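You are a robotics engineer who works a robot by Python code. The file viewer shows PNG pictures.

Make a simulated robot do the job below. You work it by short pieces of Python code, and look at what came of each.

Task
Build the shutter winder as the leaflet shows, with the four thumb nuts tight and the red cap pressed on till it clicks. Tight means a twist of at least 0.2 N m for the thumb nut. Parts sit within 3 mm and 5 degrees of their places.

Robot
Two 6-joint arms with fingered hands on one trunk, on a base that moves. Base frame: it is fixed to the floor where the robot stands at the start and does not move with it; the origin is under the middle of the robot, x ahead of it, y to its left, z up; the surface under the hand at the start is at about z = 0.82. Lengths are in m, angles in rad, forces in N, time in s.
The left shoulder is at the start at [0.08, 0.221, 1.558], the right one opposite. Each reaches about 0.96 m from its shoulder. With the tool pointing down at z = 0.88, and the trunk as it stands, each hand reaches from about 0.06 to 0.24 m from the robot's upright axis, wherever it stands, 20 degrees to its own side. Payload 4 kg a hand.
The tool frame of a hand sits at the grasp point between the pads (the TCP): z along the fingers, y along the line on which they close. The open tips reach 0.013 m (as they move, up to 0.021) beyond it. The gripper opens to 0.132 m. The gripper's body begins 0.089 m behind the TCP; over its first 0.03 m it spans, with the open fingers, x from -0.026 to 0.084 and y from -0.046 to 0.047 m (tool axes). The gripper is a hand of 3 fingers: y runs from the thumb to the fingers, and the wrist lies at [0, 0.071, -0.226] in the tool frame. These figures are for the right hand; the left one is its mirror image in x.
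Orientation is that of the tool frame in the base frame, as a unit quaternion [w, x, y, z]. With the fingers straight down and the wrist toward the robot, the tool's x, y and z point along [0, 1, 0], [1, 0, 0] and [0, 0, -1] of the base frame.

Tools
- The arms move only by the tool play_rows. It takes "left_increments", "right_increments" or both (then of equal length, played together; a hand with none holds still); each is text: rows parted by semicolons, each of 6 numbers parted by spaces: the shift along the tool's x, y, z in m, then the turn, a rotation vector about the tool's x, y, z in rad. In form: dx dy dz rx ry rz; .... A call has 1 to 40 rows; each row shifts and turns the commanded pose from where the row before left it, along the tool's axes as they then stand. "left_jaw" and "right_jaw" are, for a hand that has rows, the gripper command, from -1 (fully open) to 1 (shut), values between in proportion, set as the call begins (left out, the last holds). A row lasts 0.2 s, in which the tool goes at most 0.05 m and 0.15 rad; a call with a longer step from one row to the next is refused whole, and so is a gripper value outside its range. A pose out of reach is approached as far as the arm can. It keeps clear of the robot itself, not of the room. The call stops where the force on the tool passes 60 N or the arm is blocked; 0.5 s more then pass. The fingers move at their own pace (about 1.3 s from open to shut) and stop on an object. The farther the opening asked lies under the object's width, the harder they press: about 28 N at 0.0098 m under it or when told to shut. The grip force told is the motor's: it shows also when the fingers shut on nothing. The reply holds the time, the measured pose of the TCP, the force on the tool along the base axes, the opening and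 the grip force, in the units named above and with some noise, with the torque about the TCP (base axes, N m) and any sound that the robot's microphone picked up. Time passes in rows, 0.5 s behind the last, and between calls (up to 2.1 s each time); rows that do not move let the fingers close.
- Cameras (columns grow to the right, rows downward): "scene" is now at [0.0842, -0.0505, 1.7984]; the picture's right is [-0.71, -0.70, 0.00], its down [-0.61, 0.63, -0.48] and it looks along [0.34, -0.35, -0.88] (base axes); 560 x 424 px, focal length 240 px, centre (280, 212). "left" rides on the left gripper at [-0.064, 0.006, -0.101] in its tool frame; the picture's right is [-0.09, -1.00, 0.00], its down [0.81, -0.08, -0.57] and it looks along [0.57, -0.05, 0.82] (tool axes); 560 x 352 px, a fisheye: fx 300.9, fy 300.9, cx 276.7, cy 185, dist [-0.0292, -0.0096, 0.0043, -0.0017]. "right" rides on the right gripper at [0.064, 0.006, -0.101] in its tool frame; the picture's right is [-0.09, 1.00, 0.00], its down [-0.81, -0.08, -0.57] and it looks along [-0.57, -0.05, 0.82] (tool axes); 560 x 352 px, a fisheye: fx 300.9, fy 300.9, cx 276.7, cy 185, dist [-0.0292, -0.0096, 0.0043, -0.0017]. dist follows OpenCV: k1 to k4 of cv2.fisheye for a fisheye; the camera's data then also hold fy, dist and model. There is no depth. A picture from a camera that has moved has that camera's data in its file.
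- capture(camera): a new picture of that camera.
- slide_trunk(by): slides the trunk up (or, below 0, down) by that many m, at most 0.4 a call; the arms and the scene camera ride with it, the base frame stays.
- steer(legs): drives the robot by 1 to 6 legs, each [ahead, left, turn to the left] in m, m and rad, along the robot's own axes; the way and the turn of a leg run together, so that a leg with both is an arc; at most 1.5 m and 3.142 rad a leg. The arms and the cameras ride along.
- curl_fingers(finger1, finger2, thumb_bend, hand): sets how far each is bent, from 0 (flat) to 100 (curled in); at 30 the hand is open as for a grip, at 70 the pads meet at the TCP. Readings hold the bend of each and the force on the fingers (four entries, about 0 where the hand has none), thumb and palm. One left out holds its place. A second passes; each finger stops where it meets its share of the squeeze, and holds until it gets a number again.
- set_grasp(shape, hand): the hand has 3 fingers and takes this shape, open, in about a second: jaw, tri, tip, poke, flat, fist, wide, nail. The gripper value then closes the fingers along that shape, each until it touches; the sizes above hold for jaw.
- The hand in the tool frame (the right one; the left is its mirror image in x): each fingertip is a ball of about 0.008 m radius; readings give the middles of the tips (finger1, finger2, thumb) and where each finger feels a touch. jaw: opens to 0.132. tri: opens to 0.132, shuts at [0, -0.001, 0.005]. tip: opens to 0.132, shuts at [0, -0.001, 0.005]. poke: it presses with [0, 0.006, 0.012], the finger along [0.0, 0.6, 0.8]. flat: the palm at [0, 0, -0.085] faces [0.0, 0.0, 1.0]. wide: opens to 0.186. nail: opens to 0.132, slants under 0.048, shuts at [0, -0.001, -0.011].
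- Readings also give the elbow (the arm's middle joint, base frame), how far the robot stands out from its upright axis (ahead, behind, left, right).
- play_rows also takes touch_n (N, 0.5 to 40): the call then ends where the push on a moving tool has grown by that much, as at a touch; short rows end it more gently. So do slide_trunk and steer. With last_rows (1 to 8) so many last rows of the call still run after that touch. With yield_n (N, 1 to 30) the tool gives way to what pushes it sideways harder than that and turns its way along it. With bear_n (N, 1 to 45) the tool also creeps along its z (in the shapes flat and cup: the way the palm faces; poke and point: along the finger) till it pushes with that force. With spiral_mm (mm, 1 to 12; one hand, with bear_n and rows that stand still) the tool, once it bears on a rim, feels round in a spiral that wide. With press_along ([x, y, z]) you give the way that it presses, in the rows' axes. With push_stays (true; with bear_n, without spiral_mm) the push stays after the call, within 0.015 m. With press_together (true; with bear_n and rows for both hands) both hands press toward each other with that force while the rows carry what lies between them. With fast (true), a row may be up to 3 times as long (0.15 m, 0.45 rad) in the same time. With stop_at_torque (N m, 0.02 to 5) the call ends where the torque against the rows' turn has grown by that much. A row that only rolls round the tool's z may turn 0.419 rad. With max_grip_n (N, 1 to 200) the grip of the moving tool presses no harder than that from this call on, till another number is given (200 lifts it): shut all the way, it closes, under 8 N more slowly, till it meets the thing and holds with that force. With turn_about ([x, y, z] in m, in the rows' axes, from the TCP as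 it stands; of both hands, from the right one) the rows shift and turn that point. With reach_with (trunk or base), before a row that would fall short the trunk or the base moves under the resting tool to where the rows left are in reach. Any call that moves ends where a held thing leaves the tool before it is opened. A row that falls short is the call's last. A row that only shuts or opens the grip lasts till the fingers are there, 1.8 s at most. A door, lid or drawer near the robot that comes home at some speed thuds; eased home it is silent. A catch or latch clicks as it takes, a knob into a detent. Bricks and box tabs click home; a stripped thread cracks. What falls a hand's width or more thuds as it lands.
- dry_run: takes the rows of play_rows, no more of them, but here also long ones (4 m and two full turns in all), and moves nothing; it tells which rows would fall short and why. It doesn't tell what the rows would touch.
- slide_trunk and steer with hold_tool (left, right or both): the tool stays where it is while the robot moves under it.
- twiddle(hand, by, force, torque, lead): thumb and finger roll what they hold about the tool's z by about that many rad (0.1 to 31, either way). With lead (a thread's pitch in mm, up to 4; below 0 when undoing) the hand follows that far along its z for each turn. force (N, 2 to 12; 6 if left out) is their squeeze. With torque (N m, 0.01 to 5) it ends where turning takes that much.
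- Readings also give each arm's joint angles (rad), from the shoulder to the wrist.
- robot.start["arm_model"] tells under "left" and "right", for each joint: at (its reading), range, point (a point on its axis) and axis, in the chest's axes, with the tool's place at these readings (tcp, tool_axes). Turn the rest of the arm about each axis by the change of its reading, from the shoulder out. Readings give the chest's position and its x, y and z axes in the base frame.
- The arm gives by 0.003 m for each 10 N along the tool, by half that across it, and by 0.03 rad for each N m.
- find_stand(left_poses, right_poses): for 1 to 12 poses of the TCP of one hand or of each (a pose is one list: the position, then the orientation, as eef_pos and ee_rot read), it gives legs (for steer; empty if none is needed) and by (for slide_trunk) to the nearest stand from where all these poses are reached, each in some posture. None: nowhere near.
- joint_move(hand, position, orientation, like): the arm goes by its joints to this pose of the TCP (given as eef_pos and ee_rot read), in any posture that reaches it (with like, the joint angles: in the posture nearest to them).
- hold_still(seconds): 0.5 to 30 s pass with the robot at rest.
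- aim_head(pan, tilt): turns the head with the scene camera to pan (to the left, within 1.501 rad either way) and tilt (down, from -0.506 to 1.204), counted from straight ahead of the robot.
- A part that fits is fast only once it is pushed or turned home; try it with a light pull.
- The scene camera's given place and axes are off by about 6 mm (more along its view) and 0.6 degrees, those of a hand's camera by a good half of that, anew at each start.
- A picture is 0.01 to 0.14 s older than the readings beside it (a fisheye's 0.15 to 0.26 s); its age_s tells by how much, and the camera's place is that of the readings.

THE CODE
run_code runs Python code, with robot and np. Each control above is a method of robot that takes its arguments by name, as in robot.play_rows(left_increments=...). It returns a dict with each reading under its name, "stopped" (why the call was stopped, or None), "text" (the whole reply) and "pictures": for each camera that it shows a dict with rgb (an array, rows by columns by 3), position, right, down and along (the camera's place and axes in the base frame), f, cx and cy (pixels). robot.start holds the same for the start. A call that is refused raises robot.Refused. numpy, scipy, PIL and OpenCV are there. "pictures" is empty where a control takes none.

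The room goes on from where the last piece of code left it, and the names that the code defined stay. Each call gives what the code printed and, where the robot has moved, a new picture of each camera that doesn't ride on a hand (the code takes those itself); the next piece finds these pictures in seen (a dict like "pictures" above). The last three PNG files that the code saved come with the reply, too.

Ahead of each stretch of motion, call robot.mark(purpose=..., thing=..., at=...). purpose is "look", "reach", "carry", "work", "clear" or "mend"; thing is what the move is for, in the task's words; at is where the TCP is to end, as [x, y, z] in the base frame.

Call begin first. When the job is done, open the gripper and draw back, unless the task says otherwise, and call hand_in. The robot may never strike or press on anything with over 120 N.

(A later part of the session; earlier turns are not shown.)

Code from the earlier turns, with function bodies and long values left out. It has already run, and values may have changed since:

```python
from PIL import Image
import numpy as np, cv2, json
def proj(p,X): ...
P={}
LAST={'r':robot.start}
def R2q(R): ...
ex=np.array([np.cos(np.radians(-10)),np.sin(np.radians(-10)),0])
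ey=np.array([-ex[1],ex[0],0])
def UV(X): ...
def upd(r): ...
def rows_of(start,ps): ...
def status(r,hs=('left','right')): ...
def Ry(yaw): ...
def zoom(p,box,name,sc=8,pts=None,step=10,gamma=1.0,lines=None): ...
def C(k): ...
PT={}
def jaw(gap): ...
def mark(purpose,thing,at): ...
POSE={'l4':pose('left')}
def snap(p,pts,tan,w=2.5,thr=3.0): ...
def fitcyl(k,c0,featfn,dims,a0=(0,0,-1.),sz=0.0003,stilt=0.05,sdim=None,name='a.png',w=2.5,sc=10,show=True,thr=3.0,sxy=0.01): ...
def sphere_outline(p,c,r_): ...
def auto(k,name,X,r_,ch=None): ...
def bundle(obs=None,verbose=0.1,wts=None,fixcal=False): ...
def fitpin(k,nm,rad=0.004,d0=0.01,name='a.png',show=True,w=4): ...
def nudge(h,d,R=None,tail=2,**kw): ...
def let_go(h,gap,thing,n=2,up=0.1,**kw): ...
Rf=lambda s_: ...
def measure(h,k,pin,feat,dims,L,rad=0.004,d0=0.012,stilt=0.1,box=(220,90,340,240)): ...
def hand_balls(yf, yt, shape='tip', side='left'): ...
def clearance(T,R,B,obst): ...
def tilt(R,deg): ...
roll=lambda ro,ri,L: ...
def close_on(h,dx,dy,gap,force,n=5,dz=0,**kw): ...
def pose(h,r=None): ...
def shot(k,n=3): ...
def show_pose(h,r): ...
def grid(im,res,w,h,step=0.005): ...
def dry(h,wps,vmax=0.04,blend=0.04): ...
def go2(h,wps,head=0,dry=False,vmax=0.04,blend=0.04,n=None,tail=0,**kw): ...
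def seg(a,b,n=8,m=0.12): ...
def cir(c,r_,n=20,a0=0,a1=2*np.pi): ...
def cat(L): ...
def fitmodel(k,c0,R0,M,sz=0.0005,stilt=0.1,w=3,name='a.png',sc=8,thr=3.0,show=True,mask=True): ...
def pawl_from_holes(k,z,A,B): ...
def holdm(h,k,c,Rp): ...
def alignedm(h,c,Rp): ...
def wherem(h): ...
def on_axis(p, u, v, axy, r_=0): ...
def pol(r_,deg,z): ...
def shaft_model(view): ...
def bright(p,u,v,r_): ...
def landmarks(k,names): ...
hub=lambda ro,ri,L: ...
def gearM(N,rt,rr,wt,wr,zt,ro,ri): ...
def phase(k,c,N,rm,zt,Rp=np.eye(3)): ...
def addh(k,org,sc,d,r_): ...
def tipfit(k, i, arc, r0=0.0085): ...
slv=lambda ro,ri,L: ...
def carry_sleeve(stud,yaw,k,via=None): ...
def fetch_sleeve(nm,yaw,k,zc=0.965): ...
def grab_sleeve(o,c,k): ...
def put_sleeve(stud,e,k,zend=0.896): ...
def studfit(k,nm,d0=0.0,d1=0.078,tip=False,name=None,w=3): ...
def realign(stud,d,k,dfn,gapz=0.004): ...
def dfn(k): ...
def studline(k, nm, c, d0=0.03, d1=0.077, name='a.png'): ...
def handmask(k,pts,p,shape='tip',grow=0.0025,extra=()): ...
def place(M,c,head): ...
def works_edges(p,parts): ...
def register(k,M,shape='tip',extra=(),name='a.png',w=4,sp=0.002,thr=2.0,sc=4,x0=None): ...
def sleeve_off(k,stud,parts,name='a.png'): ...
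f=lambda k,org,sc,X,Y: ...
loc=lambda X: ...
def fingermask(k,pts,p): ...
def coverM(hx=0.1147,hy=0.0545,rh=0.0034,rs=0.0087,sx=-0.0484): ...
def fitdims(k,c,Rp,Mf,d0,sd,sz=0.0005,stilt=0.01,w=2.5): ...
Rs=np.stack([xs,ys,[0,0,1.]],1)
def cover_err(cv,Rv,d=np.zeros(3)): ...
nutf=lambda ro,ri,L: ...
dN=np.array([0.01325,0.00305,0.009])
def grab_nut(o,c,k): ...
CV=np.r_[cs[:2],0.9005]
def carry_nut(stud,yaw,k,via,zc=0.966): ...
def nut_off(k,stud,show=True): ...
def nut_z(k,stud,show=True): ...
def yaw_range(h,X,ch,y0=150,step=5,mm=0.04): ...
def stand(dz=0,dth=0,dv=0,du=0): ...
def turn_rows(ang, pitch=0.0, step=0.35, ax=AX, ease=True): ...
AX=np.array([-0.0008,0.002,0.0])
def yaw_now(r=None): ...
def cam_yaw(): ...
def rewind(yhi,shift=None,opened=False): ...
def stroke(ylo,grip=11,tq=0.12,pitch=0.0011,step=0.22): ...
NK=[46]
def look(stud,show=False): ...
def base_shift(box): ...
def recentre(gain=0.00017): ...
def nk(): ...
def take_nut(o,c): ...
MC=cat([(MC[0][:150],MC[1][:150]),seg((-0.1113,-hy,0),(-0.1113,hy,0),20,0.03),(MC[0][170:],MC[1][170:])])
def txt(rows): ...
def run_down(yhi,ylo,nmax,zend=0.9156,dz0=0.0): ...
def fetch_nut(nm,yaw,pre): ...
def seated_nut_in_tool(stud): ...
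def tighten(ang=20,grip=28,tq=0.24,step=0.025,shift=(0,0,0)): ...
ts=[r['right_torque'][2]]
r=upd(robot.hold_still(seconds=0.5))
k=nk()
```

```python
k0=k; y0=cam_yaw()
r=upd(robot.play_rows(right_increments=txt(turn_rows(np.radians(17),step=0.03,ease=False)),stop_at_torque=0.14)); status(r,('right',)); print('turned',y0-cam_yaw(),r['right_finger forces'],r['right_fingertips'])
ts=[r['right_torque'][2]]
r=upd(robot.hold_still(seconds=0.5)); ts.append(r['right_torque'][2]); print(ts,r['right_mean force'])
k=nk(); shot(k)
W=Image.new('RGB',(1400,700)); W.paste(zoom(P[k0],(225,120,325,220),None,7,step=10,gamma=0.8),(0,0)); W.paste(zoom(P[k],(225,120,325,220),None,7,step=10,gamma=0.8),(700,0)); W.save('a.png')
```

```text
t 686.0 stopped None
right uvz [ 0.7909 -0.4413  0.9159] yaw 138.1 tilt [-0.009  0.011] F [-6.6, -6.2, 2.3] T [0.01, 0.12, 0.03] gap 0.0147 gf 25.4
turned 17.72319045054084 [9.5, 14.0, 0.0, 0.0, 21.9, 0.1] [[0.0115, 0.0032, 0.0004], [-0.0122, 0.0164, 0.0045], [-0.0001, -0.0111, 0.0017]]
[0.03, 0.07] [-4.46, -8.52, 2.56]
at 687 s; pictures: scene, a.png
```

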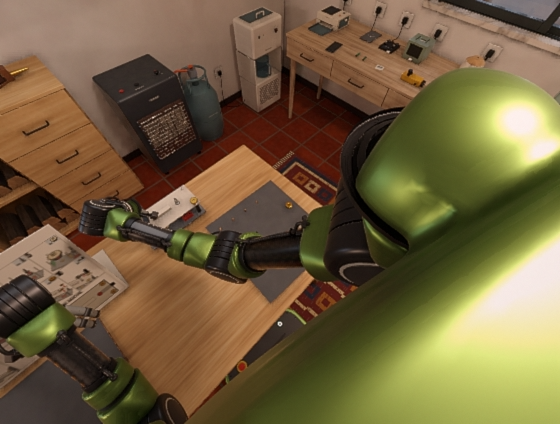

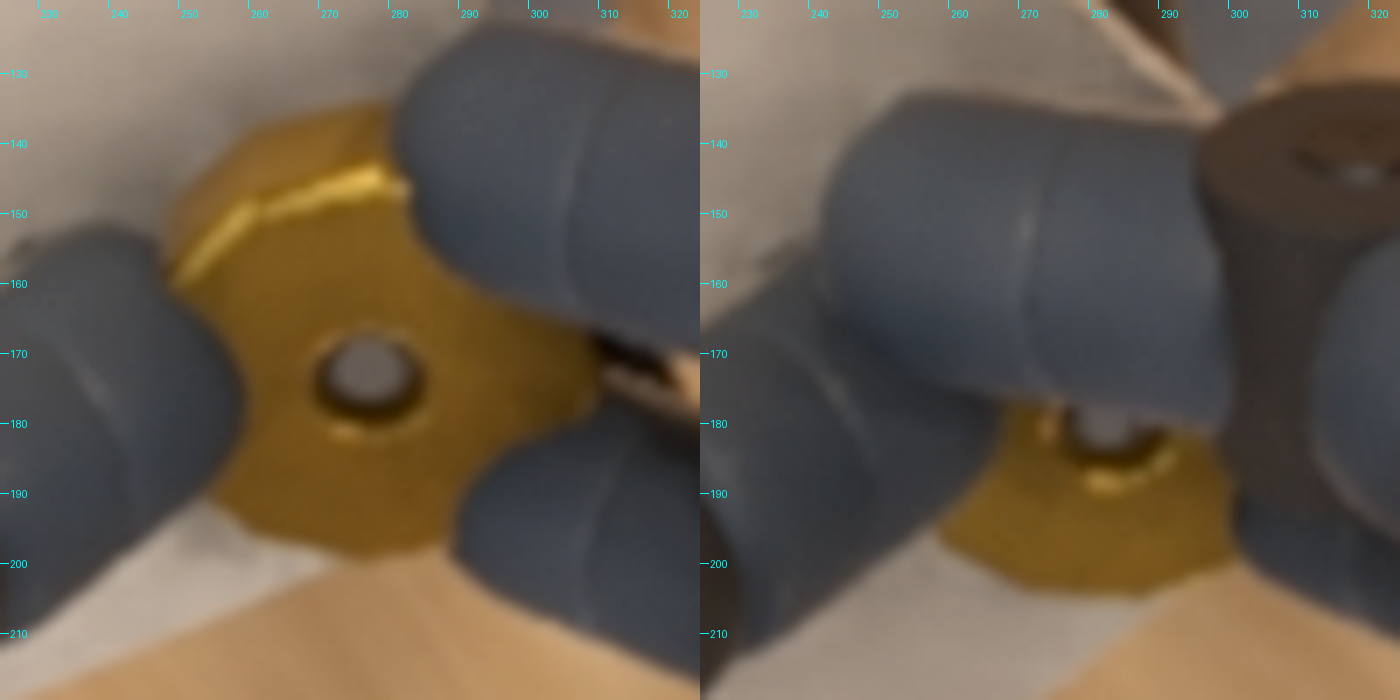

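```python
mark('mend','thumb nut',np.r_[PT['sNL_t'][:2],0.9155])
r=upd(robot.play_rows(right_increments=txt([np.zeros(6)]),right_jaw=jaw(0.032))); status(r,('right',)); print(r['right_fingertips'],r['right_finger forces'])
o,hz=seated_nut_in_tool('sNL')
def nut_phase(k,stud):
    # heading (mod 30 deg) of the nut's corners, from its outline
    p=C(k); c,_,_=fitcyl(k,np.r_[PT[stud+'_t'][:2],0.9128+0.001],nutf,dN,sz=0.0001,stilt=0.001,w=6,thr=1.0,show=False)
    t=np.linspace(0,2*np.pi,240,endpoint=False); v=c-p['position']; v[2]=0; v/=np.linalg.norm(v); dirs=np.cos(t)[:,None]*ex+np.sin(t)[:,None]*ey; far=dirs@v>0.15
    pts=c+0.0131*dirs-np.where(far,0.0007,0.0085)[:,None]*[0,0,1.]; tn=np.cross([0,0,1.],dirs); E,nr,ok=snap(p,pts,tn,2,1.5); ok&=~fingermask(k,pts,p)&(abs(dirs@v)>0.25)
    J=((proj(p,pts+dirs*1e-3)-proj(p,pts))*nr).sum(1); rr=((E-proj(p,pts))*nr).sum(1)/J
    A=np.stack([np.cos(12*t),np.sin(12*t),far*1.,~far*1.,np.cos(t),np.sin(t)],1)[ok]; s=np.linalg.lstsq(A,rr[ok],rcond=None)[0]
    print(k,'corner heading %.1f amp %.2f'%(np.degrees(np.arctan2(s[1],s[0]))/12%30,np.hypot(*s[:2])))
for k_ in ['r%d'%i for i in range(91,NK[0])]: nut_phase(k_,'sNL')
```

```text
t 688.7 stopped None
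right uvz [ 0.7962 -0.4473  0.9173] yaw 138.2 tilt [-0.     0.004] F [9.5, -20.9, 4.2] T [-0.16, -0.03, 0.29] gap 0.0304 gf 0.1
[[0.0122, 0.0071, -0.0009], [-0.0116, 0.0288, 0.0061], [-0.0008, -0.025, 0.0043]] [33.4, 5.0, 0.0, 0.0, 0.1, 0.1]
r100 camera shift [-0.4 -0.7 -1.4] sd [0.06 0.08 0.09] n 85 res 0.18
fit top [ 0.7911 -0.4347  0.9142] axis [-0. -0.] dims [13.25  3.05  9.  ] n 44 rms 0.16
in tool [-6.1 12.2  3.1] hand z 0.9159022793973843
fit top [ 0.7922 -0.4366  0.9138] axis [ 0. -0.] dims [13.25  3.05  9.  ] n 42 rms 0.29
r91 corner heading 3.8 amp 0.21
fit top [ 0.7905 -0.436   0.9138] axis [-0.  0.] dims [13.25  3.05  9.  ] n 46 rms 0.41
r92 corner heading 8.5 amp 0.17
fit top [ 0.7903 -0.4349  0.9138] axis [-0.  0.] dims [13.25  3.05  9.  ] n 48 rms 0.37
r93 corner heading 9.0 amp 0.19
fit top [ 0.7903 -0.4359  0.9138] axis [-0.  0.] dims [13.25  3.05  9.  ] n 48 rms 0.35
r94 corner heading 9.4 amp 0.18
fit top [ 0.7909 -0.4354  0.9138] axis [-0.  0.] dims [13.25  3.05  9.  ] n 44 rms 0.37
r95 corner heading 24.6 amp 0.18
fit top [ 0.7904 -0.4348  0.9138] axis [-0. -0.] dims [13.25  3.05  9.  ] n 48 rms 0.27
r96 corner heading 7.4 amp 0.20
fit top [ 0.7903 -0.4345  0.9138] axis [-0.  0.] dims [13.25  3.05  9.  ] n 70 rms 0.28
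r97 corner heading 3.4 amp 0.18
fit top [ 0.79   -0.4331  0.9138] axis [ 0. -0.] dims [13.25  3.05  9.  ] n 46 rms 0.24
r98 corner heading 30.0 amp 0.18
fit top [ 0.7916 -0.4334  0.9138] axis [-0.  0.] dims [13.25  3.05  9.  ] n 25 rms 0.18
r99 corner heading 24.2 amp 0.17
fit top [ 0.7913 -0.4345  0.9138] axis [ 0. -0.] dims [13.25  3.05  9.  ] n 41 rms 0.2
r100 corner heading 23.8 amp 0.22
at 689 s; pictures: scene, c.png, b.png, a.png
```

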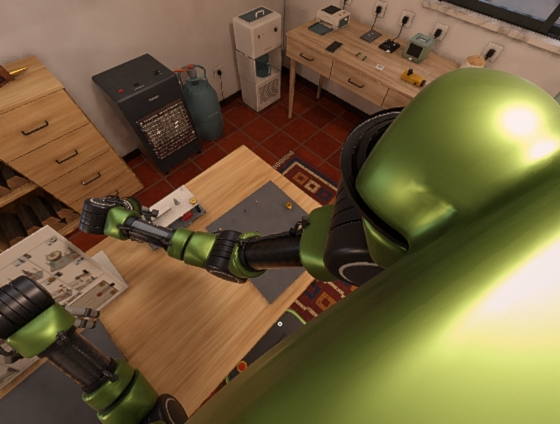

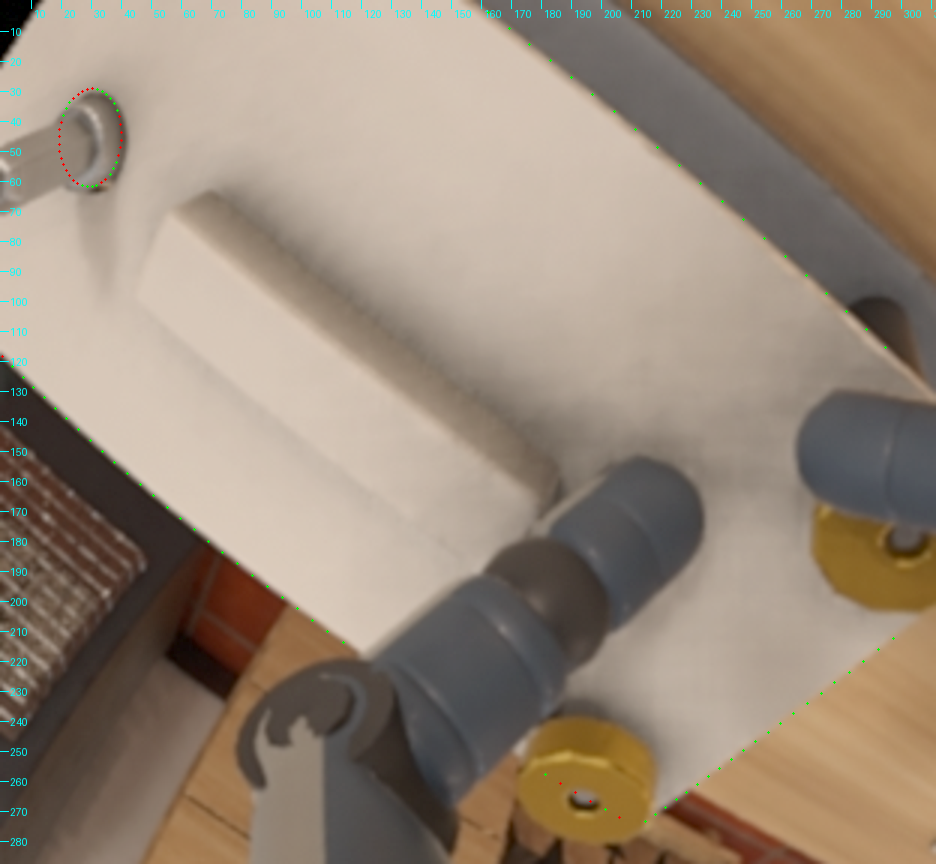

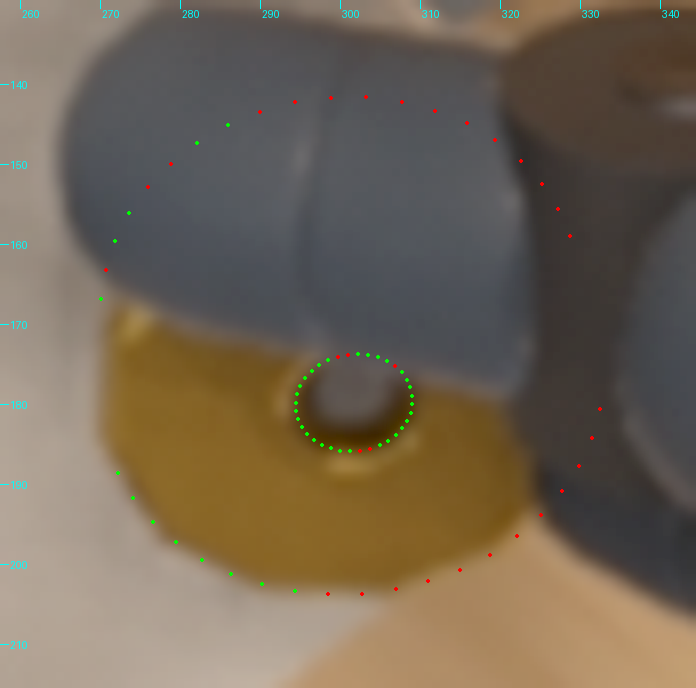

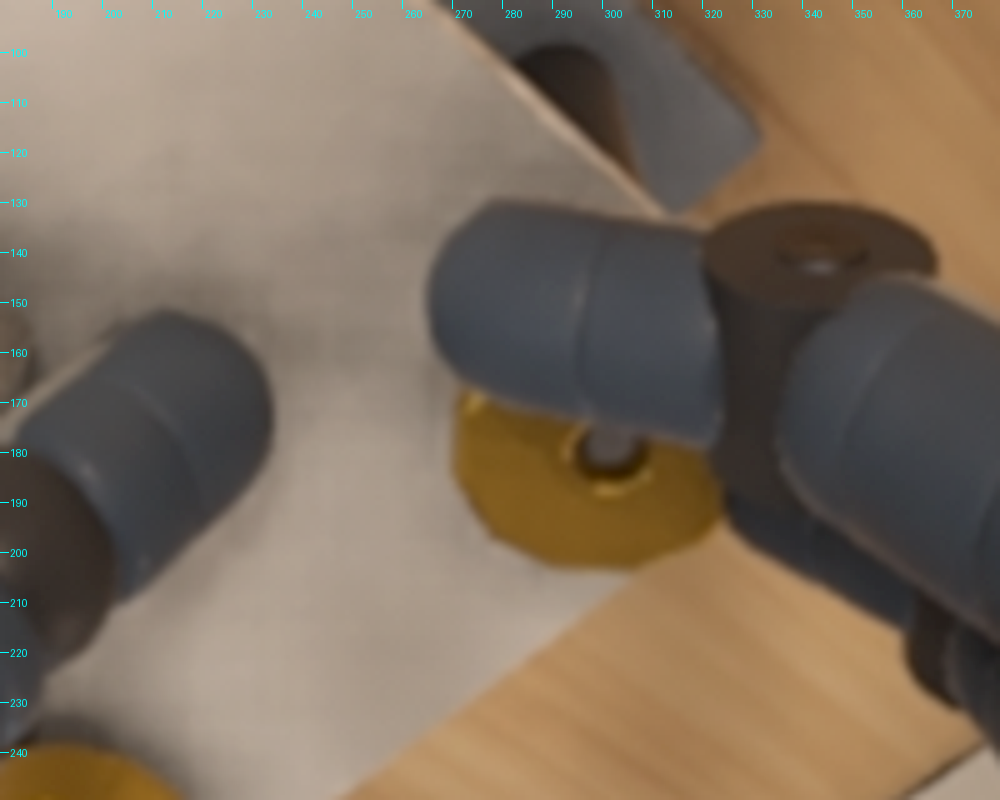

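```python
import inspect
r=LAST['r']; print(r['text'][:2500])
k=nk(); shot(k); zoom(P[k],(180,70,380,270),'a.png',5,gamma=0.8)
shot('l96'); zoom(P['l96'],(0,0,560,352),'b.png',2,gamma=0.8)
print(AX)
```

```text
t: 688.7
left_eef_pos: [0.5897, -0.3076, 1.0193]
left_ee_rot: [0.003, 0.876, -0.483, -0.003]
left_ft_force: [-0.3, 0.5, -0.5]
left_mean force: [0.09, -0.32, 0.01]
left_torque: [0.03, -0.01, 0.01]
left_finger_gap: 0.0709
left_finger_force: 0.0
left_shape: tip
left_bend: [48.0, 48.0, 48.0]
left_finger forces: [0.1, 0.0, 0.0, 0.1, 0.0, 0.0]
left_fingertips: [[-0.0116, 0.0443, 0.005], [0.0118, 0.0437, 0.0057], [-0.0002, -0.045, 0.0039]]
left_joint angles: [-0.058, 0.082, 0.0, 2.213, -0.496, -1.747, -2.569]
left_elbow: [0.2483, -0.2904, 1.0507]
right_eef_pos: [0.7064, -0.5788, 0.9173]
right_ee_rot: [0.001, -0.327, 0.945, 0.002]
right_ft_force: [9.5, -20.9, 4.2]
right_mean force: [3.56, -10.18, 1.9]
right_torque: [-0.16, -0.03, 0.29]
right_finger_gap: 0.0304
right_finger_force: 0.1
right_shape: tip
right_bend: [72.0, 57.0, 61.0]
right_finger forces: [33.4, 5.0, 0.0, 0.0, 0.1, 0.1]
right_fingertips: [[0.0122, 0.0071, -0.0009], [-0.0116, 0.0288, 0.0061], [-0.0008, -0.025, 0.0043]]
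right_touch: [[0.0072, 0.0114, 0.0047], [-0.0105, 0.0246, 0.0059], -]
right_joint angles: [-0.487, 0.569, 0.0, 1.169, -0.639, -1.468, -1.95]
right_elbow: [0.3291, -0.6437, 1.1232]
right joints allow a turn about the tool's z of: [1.222, -0.873]
trunk travel left (down, up): [-0.673, 0.167]
robot x, y, heading: [0.0649, -0.4786, -0.181]
stands out: [0.705, 0.29, 0.33, 0.301]
chest position: [0.0748, -0.4639, 1.4224]
chest axes: [[0.9834, -0.1814, -0.004], [0.1814, 0.9833, -0.0115], [0.006, 0.0106, 0.9999]]
head pan, tilt: [-0.796, 1.063]
[-0.0008  0.002   0.    ]
at 689 s; pictures: a.png, b.png
```

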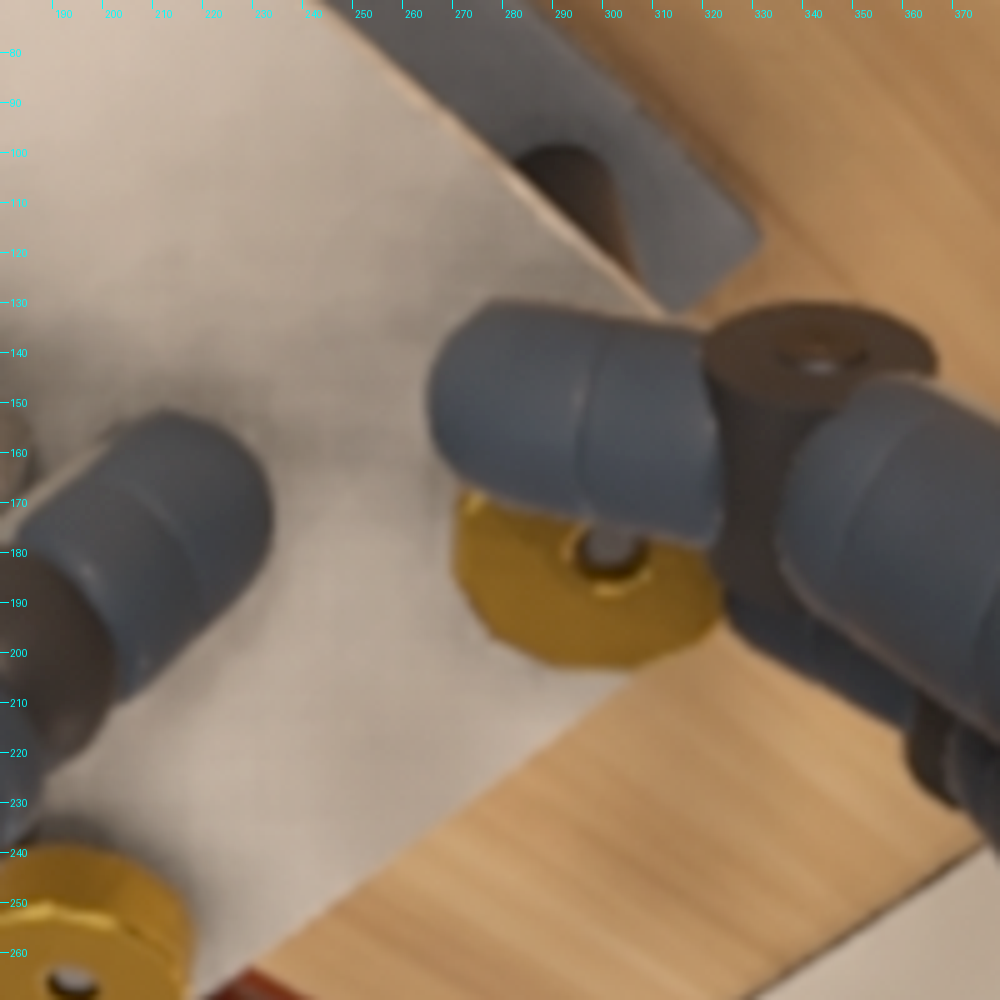

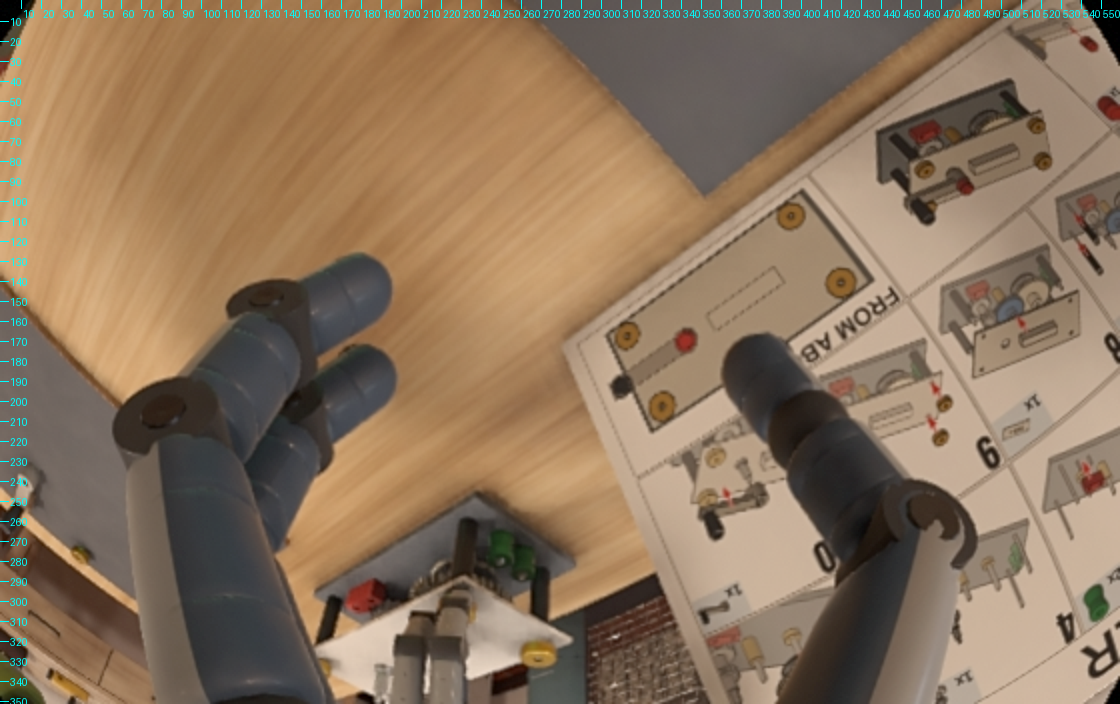

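```python
r=LAST['r']; T,R=pose('right'); F=np.array(r['right_ft_force']); M=np.array(r['right_torque'])
print('F tool',R.T@F,'M tool',R.T@M)
nut=T+R@np.array([-0.0061,0.0122,0.0031]); print('torque on hand about nut axis (base z)',(M+np.cross(T-nut,F))[2])
print(UV(T),cam_yaw())
```

```text
F tool [  5.4192 -22.3032  -4.231 ] M tool [ 0.1435  0.0754 -0.2904]
torque on hand about nut axis (base z) 0.3599914648522512
[ 0.7962 -0.4473  0.9173] 138.12895504836712
at 689 s; pictures: none, as the robot has not moved
```

```python
r=upd(robot.hold_still(seconds=0.5)); T,R=pose('right'); F=np.array(r['right_mean force']); M=np.array(r['right_torque'])
nut=T+R@np.array([-0.0061,0.0122,0.0031]); print('F',F,'M',M,'about nut',(M+np.cross(T-nut,F))[2],r['right_finger forces'],r['right_fingertips'],r['right_touch'])
try: nut_phase('r%d'%(NK[0]-1),'sNL')
except Exception as e: print(e)
mark('mend','thumb nut',T+[0,0,0.012])
rows=[np.array([0.002,-0.001,-0.003,0,0,0]),np.array([0.001,0,-0.004,0,0,0]),np.array([0,0,-0.006,0,0,0]),np.zeros(6)]
r=upd(robot.play_rows(right_increments=txt(rows))); status(r,('right',)); print(r['right_finger forces'],r['right_fingertips'],r['right_touch'])
k=nk(); shot(k); zoom(P[k],(180,70,380,270),'a.png',5,gamma=0.8); nut_phase(k,'sNL')
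```

```text
F [  8.34 -20.57   4.93] M [-0.15  0.04  0.28] about nut 0.33504295983266197 [35.9, 7.5, 0.1, 0.1, 0.0, 0.0] [[0.012, 0.0081, 0.0001], [-0.0129, 0.03, 0.0067], [-0.0008, -0.025, 0.0043]] [[0.0069, 0.0134, 0.0058], [-0.0104, 0.026, 0.0075], None]
fit top [ 0.7913 -0.4344  0.9138] axis [0. 0.] dims [13.25  3.05  9.  ] n 44 rms 0.2
r101 corner heading 26.0 amp 0.16
t 690.7 stopped None
right uvz [ 0.7892 -0.4411  0.928 ] yaw 138.2 tilt [-0.004  0.011] F [-0.2, -0.4, 0.4] T [-0.01, -0.03, 0.01] gap 0.0314 gf 0.1
Traceback (most recent call last):
  File "code214", line 7, in <module>
    r=upd(robot.play_rows(right_increments=txt(rows))); status(r,('right',)); print(r['right_finger forces'],r['right_fingertips'],r['right_touch'])
                                                                                                                                   ~^^^^^^^^^^^^^^^
KeyError: 'right_touch'
at 691 s; pictures: scene
```

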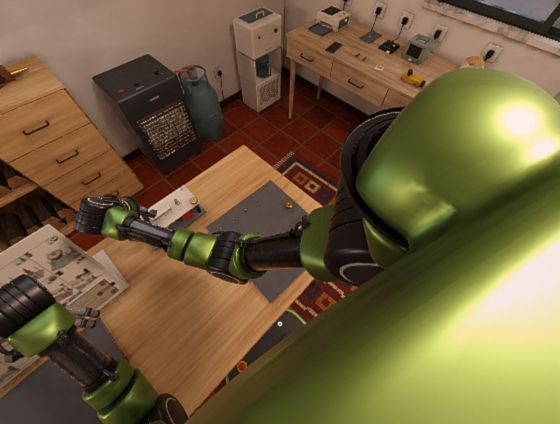

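```python
r=LAST['r']; print(r['right_finger forces'],r['right_fingertips'])
o,z=seated_nut_in_tool('sNL'); k='r%d'%(NK[0]-1); nut_phase(k,'sNL')
for kk in ['r%d'%i for i in range(92,101)]:
    try: nut_phase(kk,'sNL')
    except Exception as e: print(kk,e)
```

```text
[0.0, 0.0, 0.1, 0.1, 0.0, 0.0] [[0.0119, 0.024, 0.005], [-0.0122, 0.0213, 0.0055], [-0.0008, -0.025, 0.0043]]
r102 camera shift [ 1.9 -1.9 -1.2] sd [0.06 0.07 0.09] n 93 res 0.14
fit top [ 0.789  -0.4335  0.914 ] axis [-0.  0.] dims [13.25  3.05  9.  ] n 54 rms 0.2
in tool [-5.4  5.1 14.1] hand z 0.9267952372637477
fit top [ 0.7891 -0.4334  0.9138] axis [-0.  0.] dims [13.25  3.05  9.  ] n 53 rms 0.19
r102 corner heading 23.8 amp 0.20
fit top [ 0.7905 -0.436   0.9138] axis [-0.  0.] dims [13.25  3.05  9.  ] n 46 rms 0.41
r92 corner heading 8.5 amp 0.17
fit top [ 0.7903 -0.4349  0.9138] axis [-0.  0.] dims [13.25  3.05  9.  ] n 48 rms 0.37
r93 corner heading 9.0 amp 0.19
fit top [ 0.7903 -0.4359  0.9138] axis [-0.  0.] dims [13.25  3.05  9.  ] n 48 rms 0.35
r94 corner heading 9.4 amp 0.18
fit top [ 0.7909 -0.4354  0.9138] axis [-0.  0.] dims [13.25  3.05  9.  ] n 44 rms 0.37
r95 corner heading 24.6 amp 0.18
fit top [ 0.7904 -0.4348  0.9138] axis [-0. -0.] dims [13.25  3.05  9.  ] n 48 rms 0.27
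r96 corner heading 7.4 amp 0.20
fit top [ 0.7903 -0.4345  0.9138] axis [-0.  0.] dims [13.25  3.05  9.  ] n 70 rms 0.28
r97 corner heading 3.4 amp 0.18
fit top [ 0.79   -0.4331  0.9138] axis [ 0. -0.] dims [13.25  3.05  9.  ] n 46 rms 0.24
r98 corner heading 30.0 amp 0.18
fit top [ 0.7916 -0.4334  0.9138] axis [-0.  0.] dims [13.25  3.05  9.  ] n 25 rms 0.18
r99 corner heading 24.2 amp 0.17
fit top [ 0.7913 -0.4345  0.9138] axis [ 0. -0.] dims [13.25  3.05  9.  ] n 41 rms 0.2
r100 corner heading 23.8 amp 0.22
at 691 s; pictures: c.png, b.png, a.png
```

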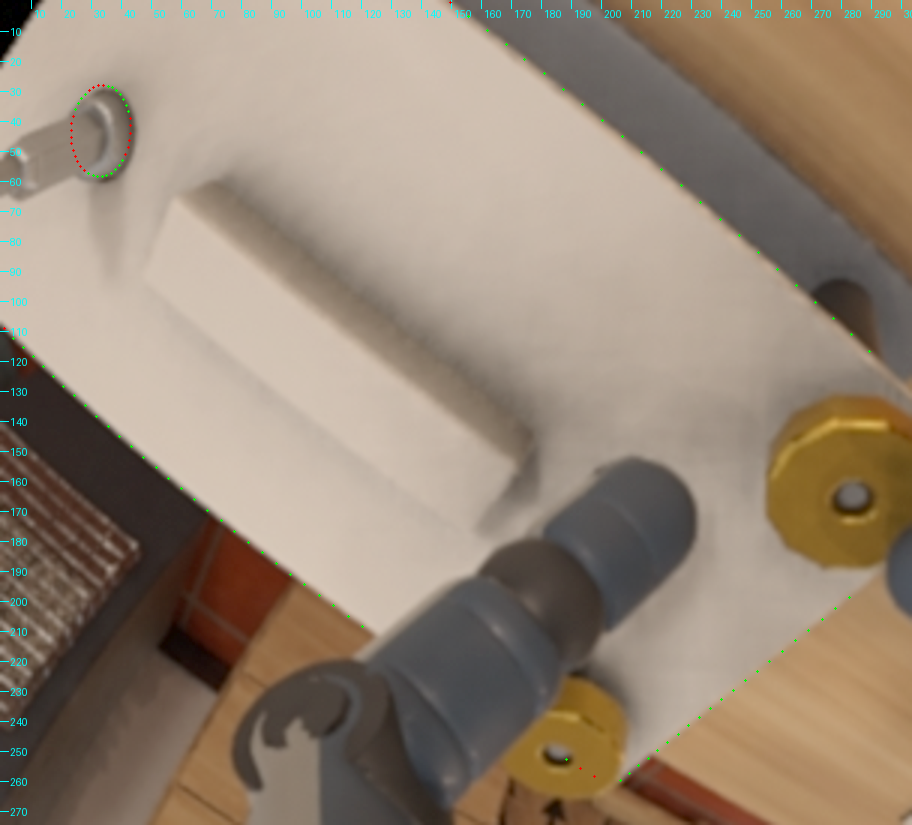

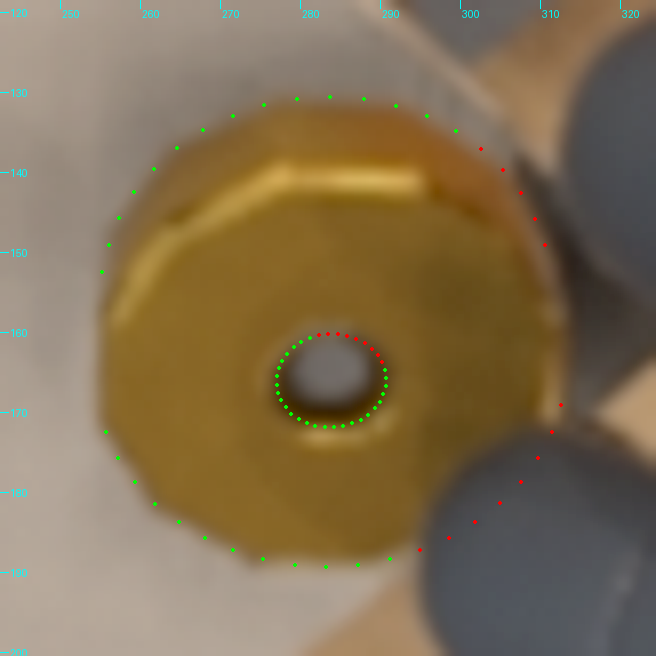

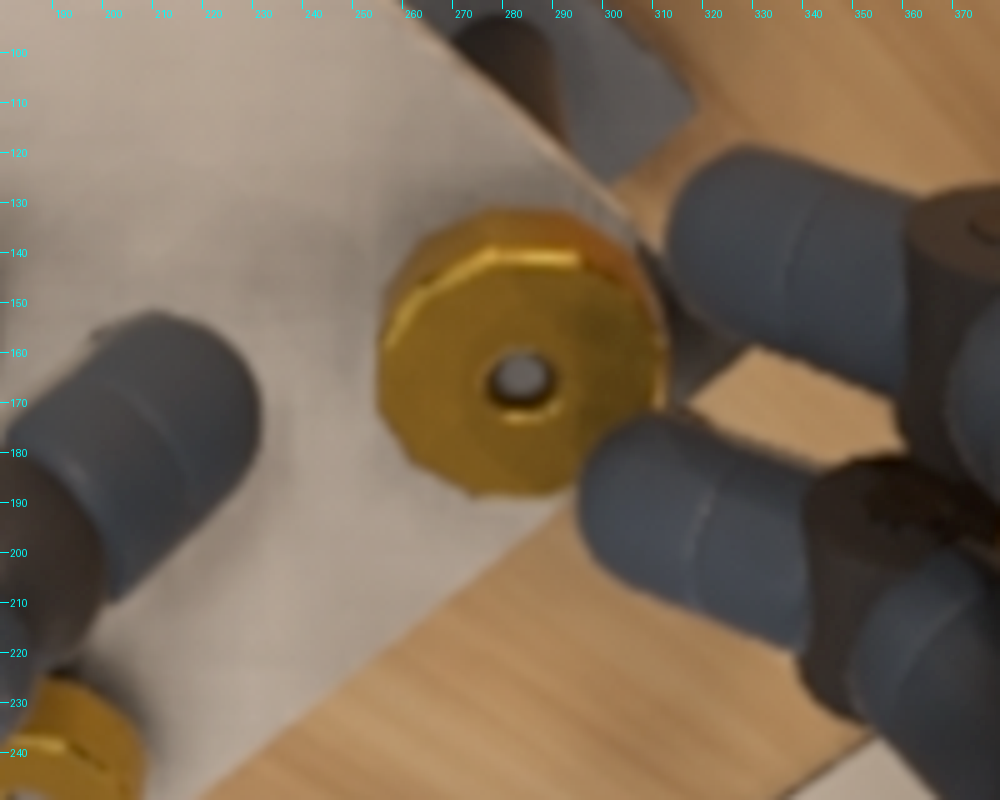

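```python
T,R=pose('right'); nut=T+R@o
print(UV(R[:,1]),np.degrees(np.arctan2(UV(R[:,1])[1],UV(R[:,1])[0])))
Rk=Ry(129); Tk=nut-Rk@np.array([-0.0008,0.0022,0.0026])
mark('mend','thumb nut',Tk)
ps=[(np.r_[Tk[:2],T[2]-0.001],Ry(132)),(np.r_[Tk[:2],T[2]-0.005],Rk),(Tk,Rk),(Tk,Rk),(Tk,Rk)]
r=upd(robot.play_rows(right_increments=txt(rows_of((T,R),ps)),right_jaw=jaw(0.037))); status(r,('right',)); print(r['right_finger forces'],r['right_fingertips'],r.get('right_touch'))
o,z=seated_nut_in_tool('sNL')
```

```text
[-0.7464  0.6655  0.0065] 138.28152618456568
t 691.9 stopped None
right uvz [ 0.7897 -0.4357  0.9174] yaw 129.0 tilt [-0.004  0.   ] F [-0.4, -0.1, 0.0] T [0.04, 0.0, 0.02] gap 0.036 gf 0.1
[0.0, 0.0, 0.0, 0.0, 0.1, 0.0] [[0.0121, 0.0263, 0.0047], [-0.0123, 0.0262, 0.0054], [0.0005, -0.0269, 0.0038]] None
r103 camera shift [ 3.  -1.3 -0.9] sd [0.06 0.06 0.1 ] n 97 res 0.16
fit top [ 0.7884 -0.434   0.9137] axis [-0. -0.] dims [13.25  3.05  9.  ] n 65 rms 0.35
in tool [-0.1  2.1  3.7] hand z 0.916463884473227
at 692 s; pictures: scene, c.png, b.png, a.png
```

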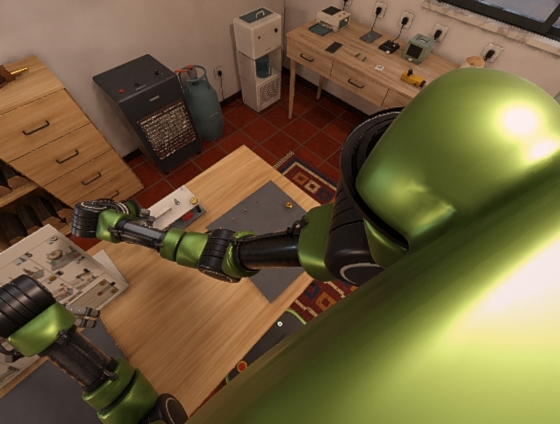

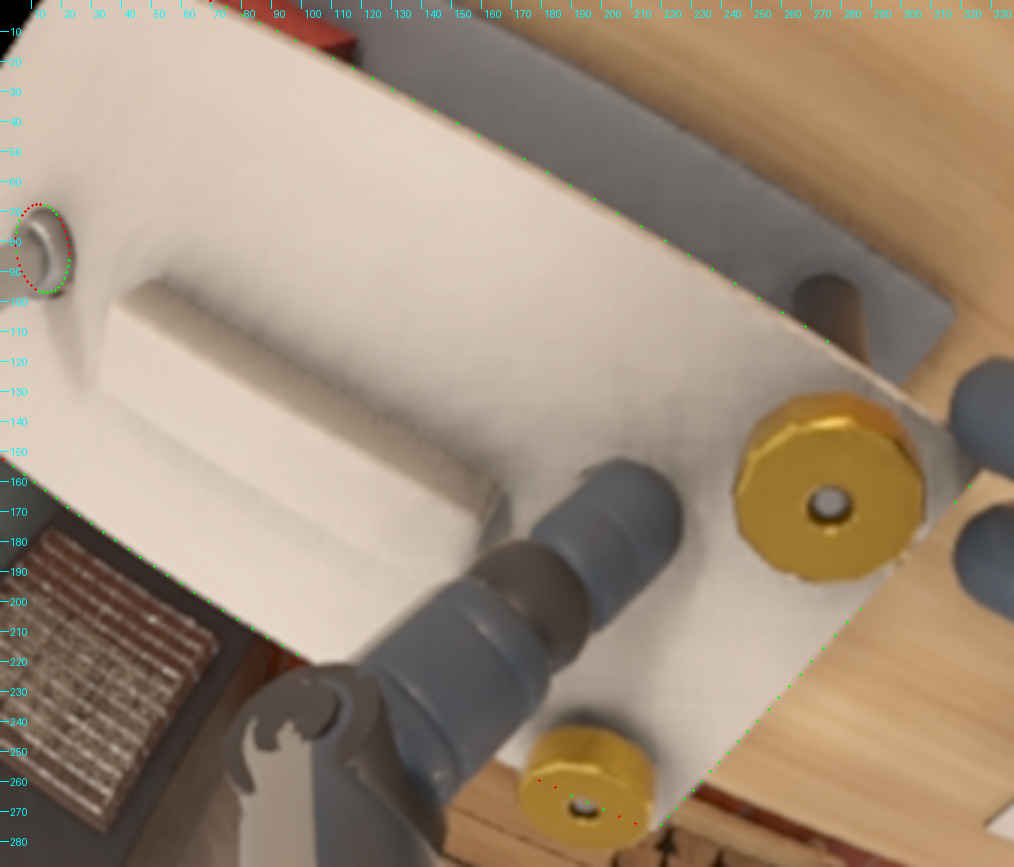

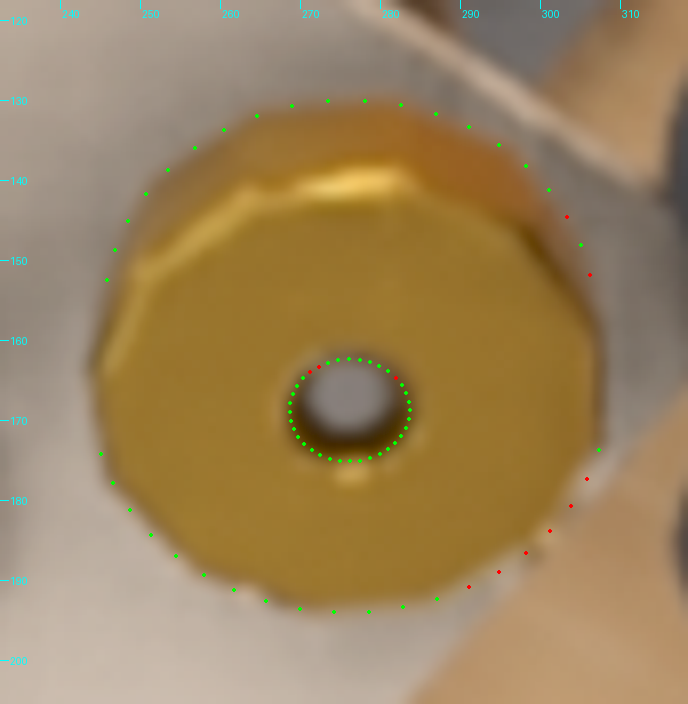

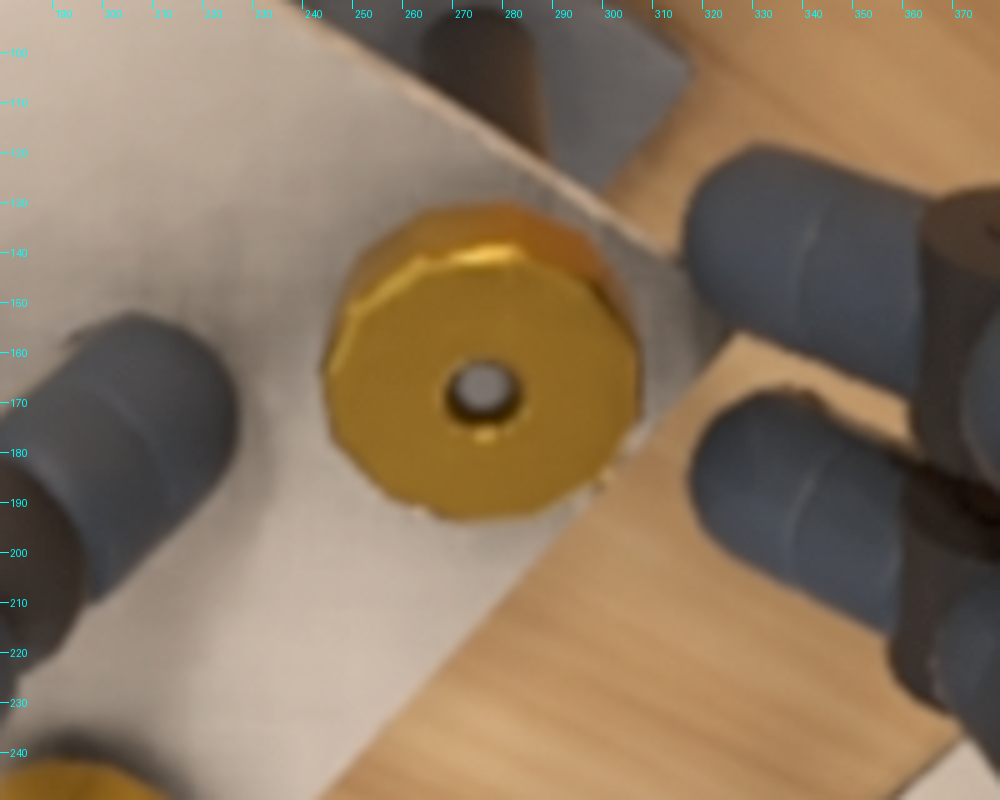

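```python
r=close_on('right',0.0005,0,0.007,26,n=3,dz=0.0020)
k=nk(); shot(k); zoom(P[k],(180,90,380,250),'a.png',5,gamma=0.8)
```

```text
t 693.4 stopped None
right uvz [ 0.7912 -0.4371  0.9152] yaw 128.9 tilt [-0.005  0.002] F [0.8, -1.6, 0.2] T [0.05, 0.05, -0.03] gap 0.0129 gf 19.6
[[0.0121, 0.013, 0.004], [-0.0124, 0.0133, 0.0048], [-0.0002, -0.0134, 0.0032]] [[0.0099, 0.0103, 0.0042], [-0.0089, 0.0107, 0.0049], [-0.0003, -0.0099, 0.0028]] [9.2, 9.4, 0.0, 0.0, 18.8, 0.0]
at 693 s; pictures: scene, a.png
```

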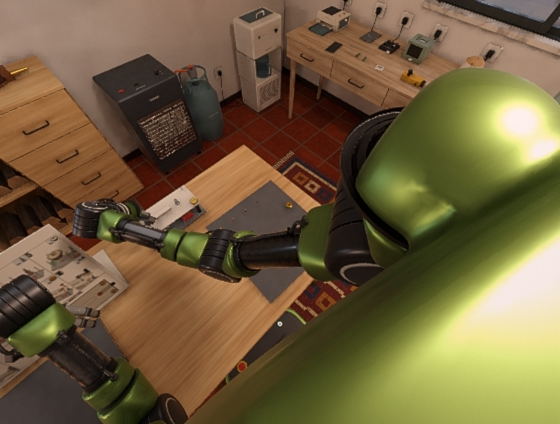

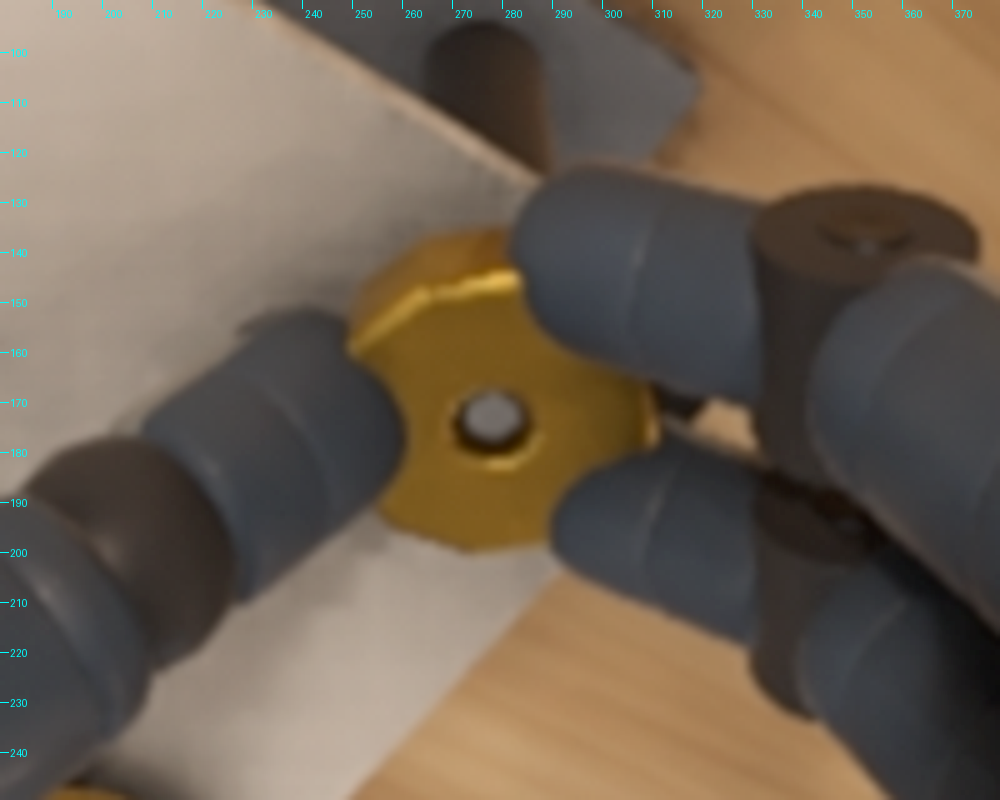

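```python
mark('work','thumb nut',pose('right')[0])
y0=cam_yaw(); AXn=np.array([0.0002,0.0025,0])
rows=turn_rows(np.radians(11),step=0.035,ax=AXn,ease=False)+[np.zeros(6)]*2
r=upd(robot.play_rows(right_increments=txt(rows),stop_at_torque=0.28))
print('t',r['t'],'turned %.1f'%(y0-cam_yaw()),'F',r['right_ft_force'],'T',r['right_torque'],'ff',r['right_finger forces'],'z',r['right_eef_pos'][2],r['stopped']); print(r['right_fingertips'],r.get('right_touch'))
k=nk(); shot(k); zoom(P[k],(180,90,380,250),'a.png',5,gamma=0.8); nut_phase(k,'sNL')
```

```text
t 696.2 turned 10.8 F [-0.6, -1.7, 0.3] T [0.02, 0.01, 0.0] ff [7.0, 6.4, 0.0, 0.0, 11.8, 0.0] z 0.9153 None
[[0.0117, 0.0112, 0.0041], [-0.0117, 0.0105, 0.0049], [-0.0002, -0.0134, 0.0032]] [[0.0103, 0.0094, 0.0035], [-0.0097, 0.0097, 0.0053], [0.0007, -0.0094, 0.0031]]
fit top [ 0.7912 -0.4346  0.9138] axis [-0. -0.] dims [13.25  3.05  9.  ] n 42 rms 0.22
r105 corner heading 22.2 amp 0.15
at 696 s; pictures: scene, a.png
```

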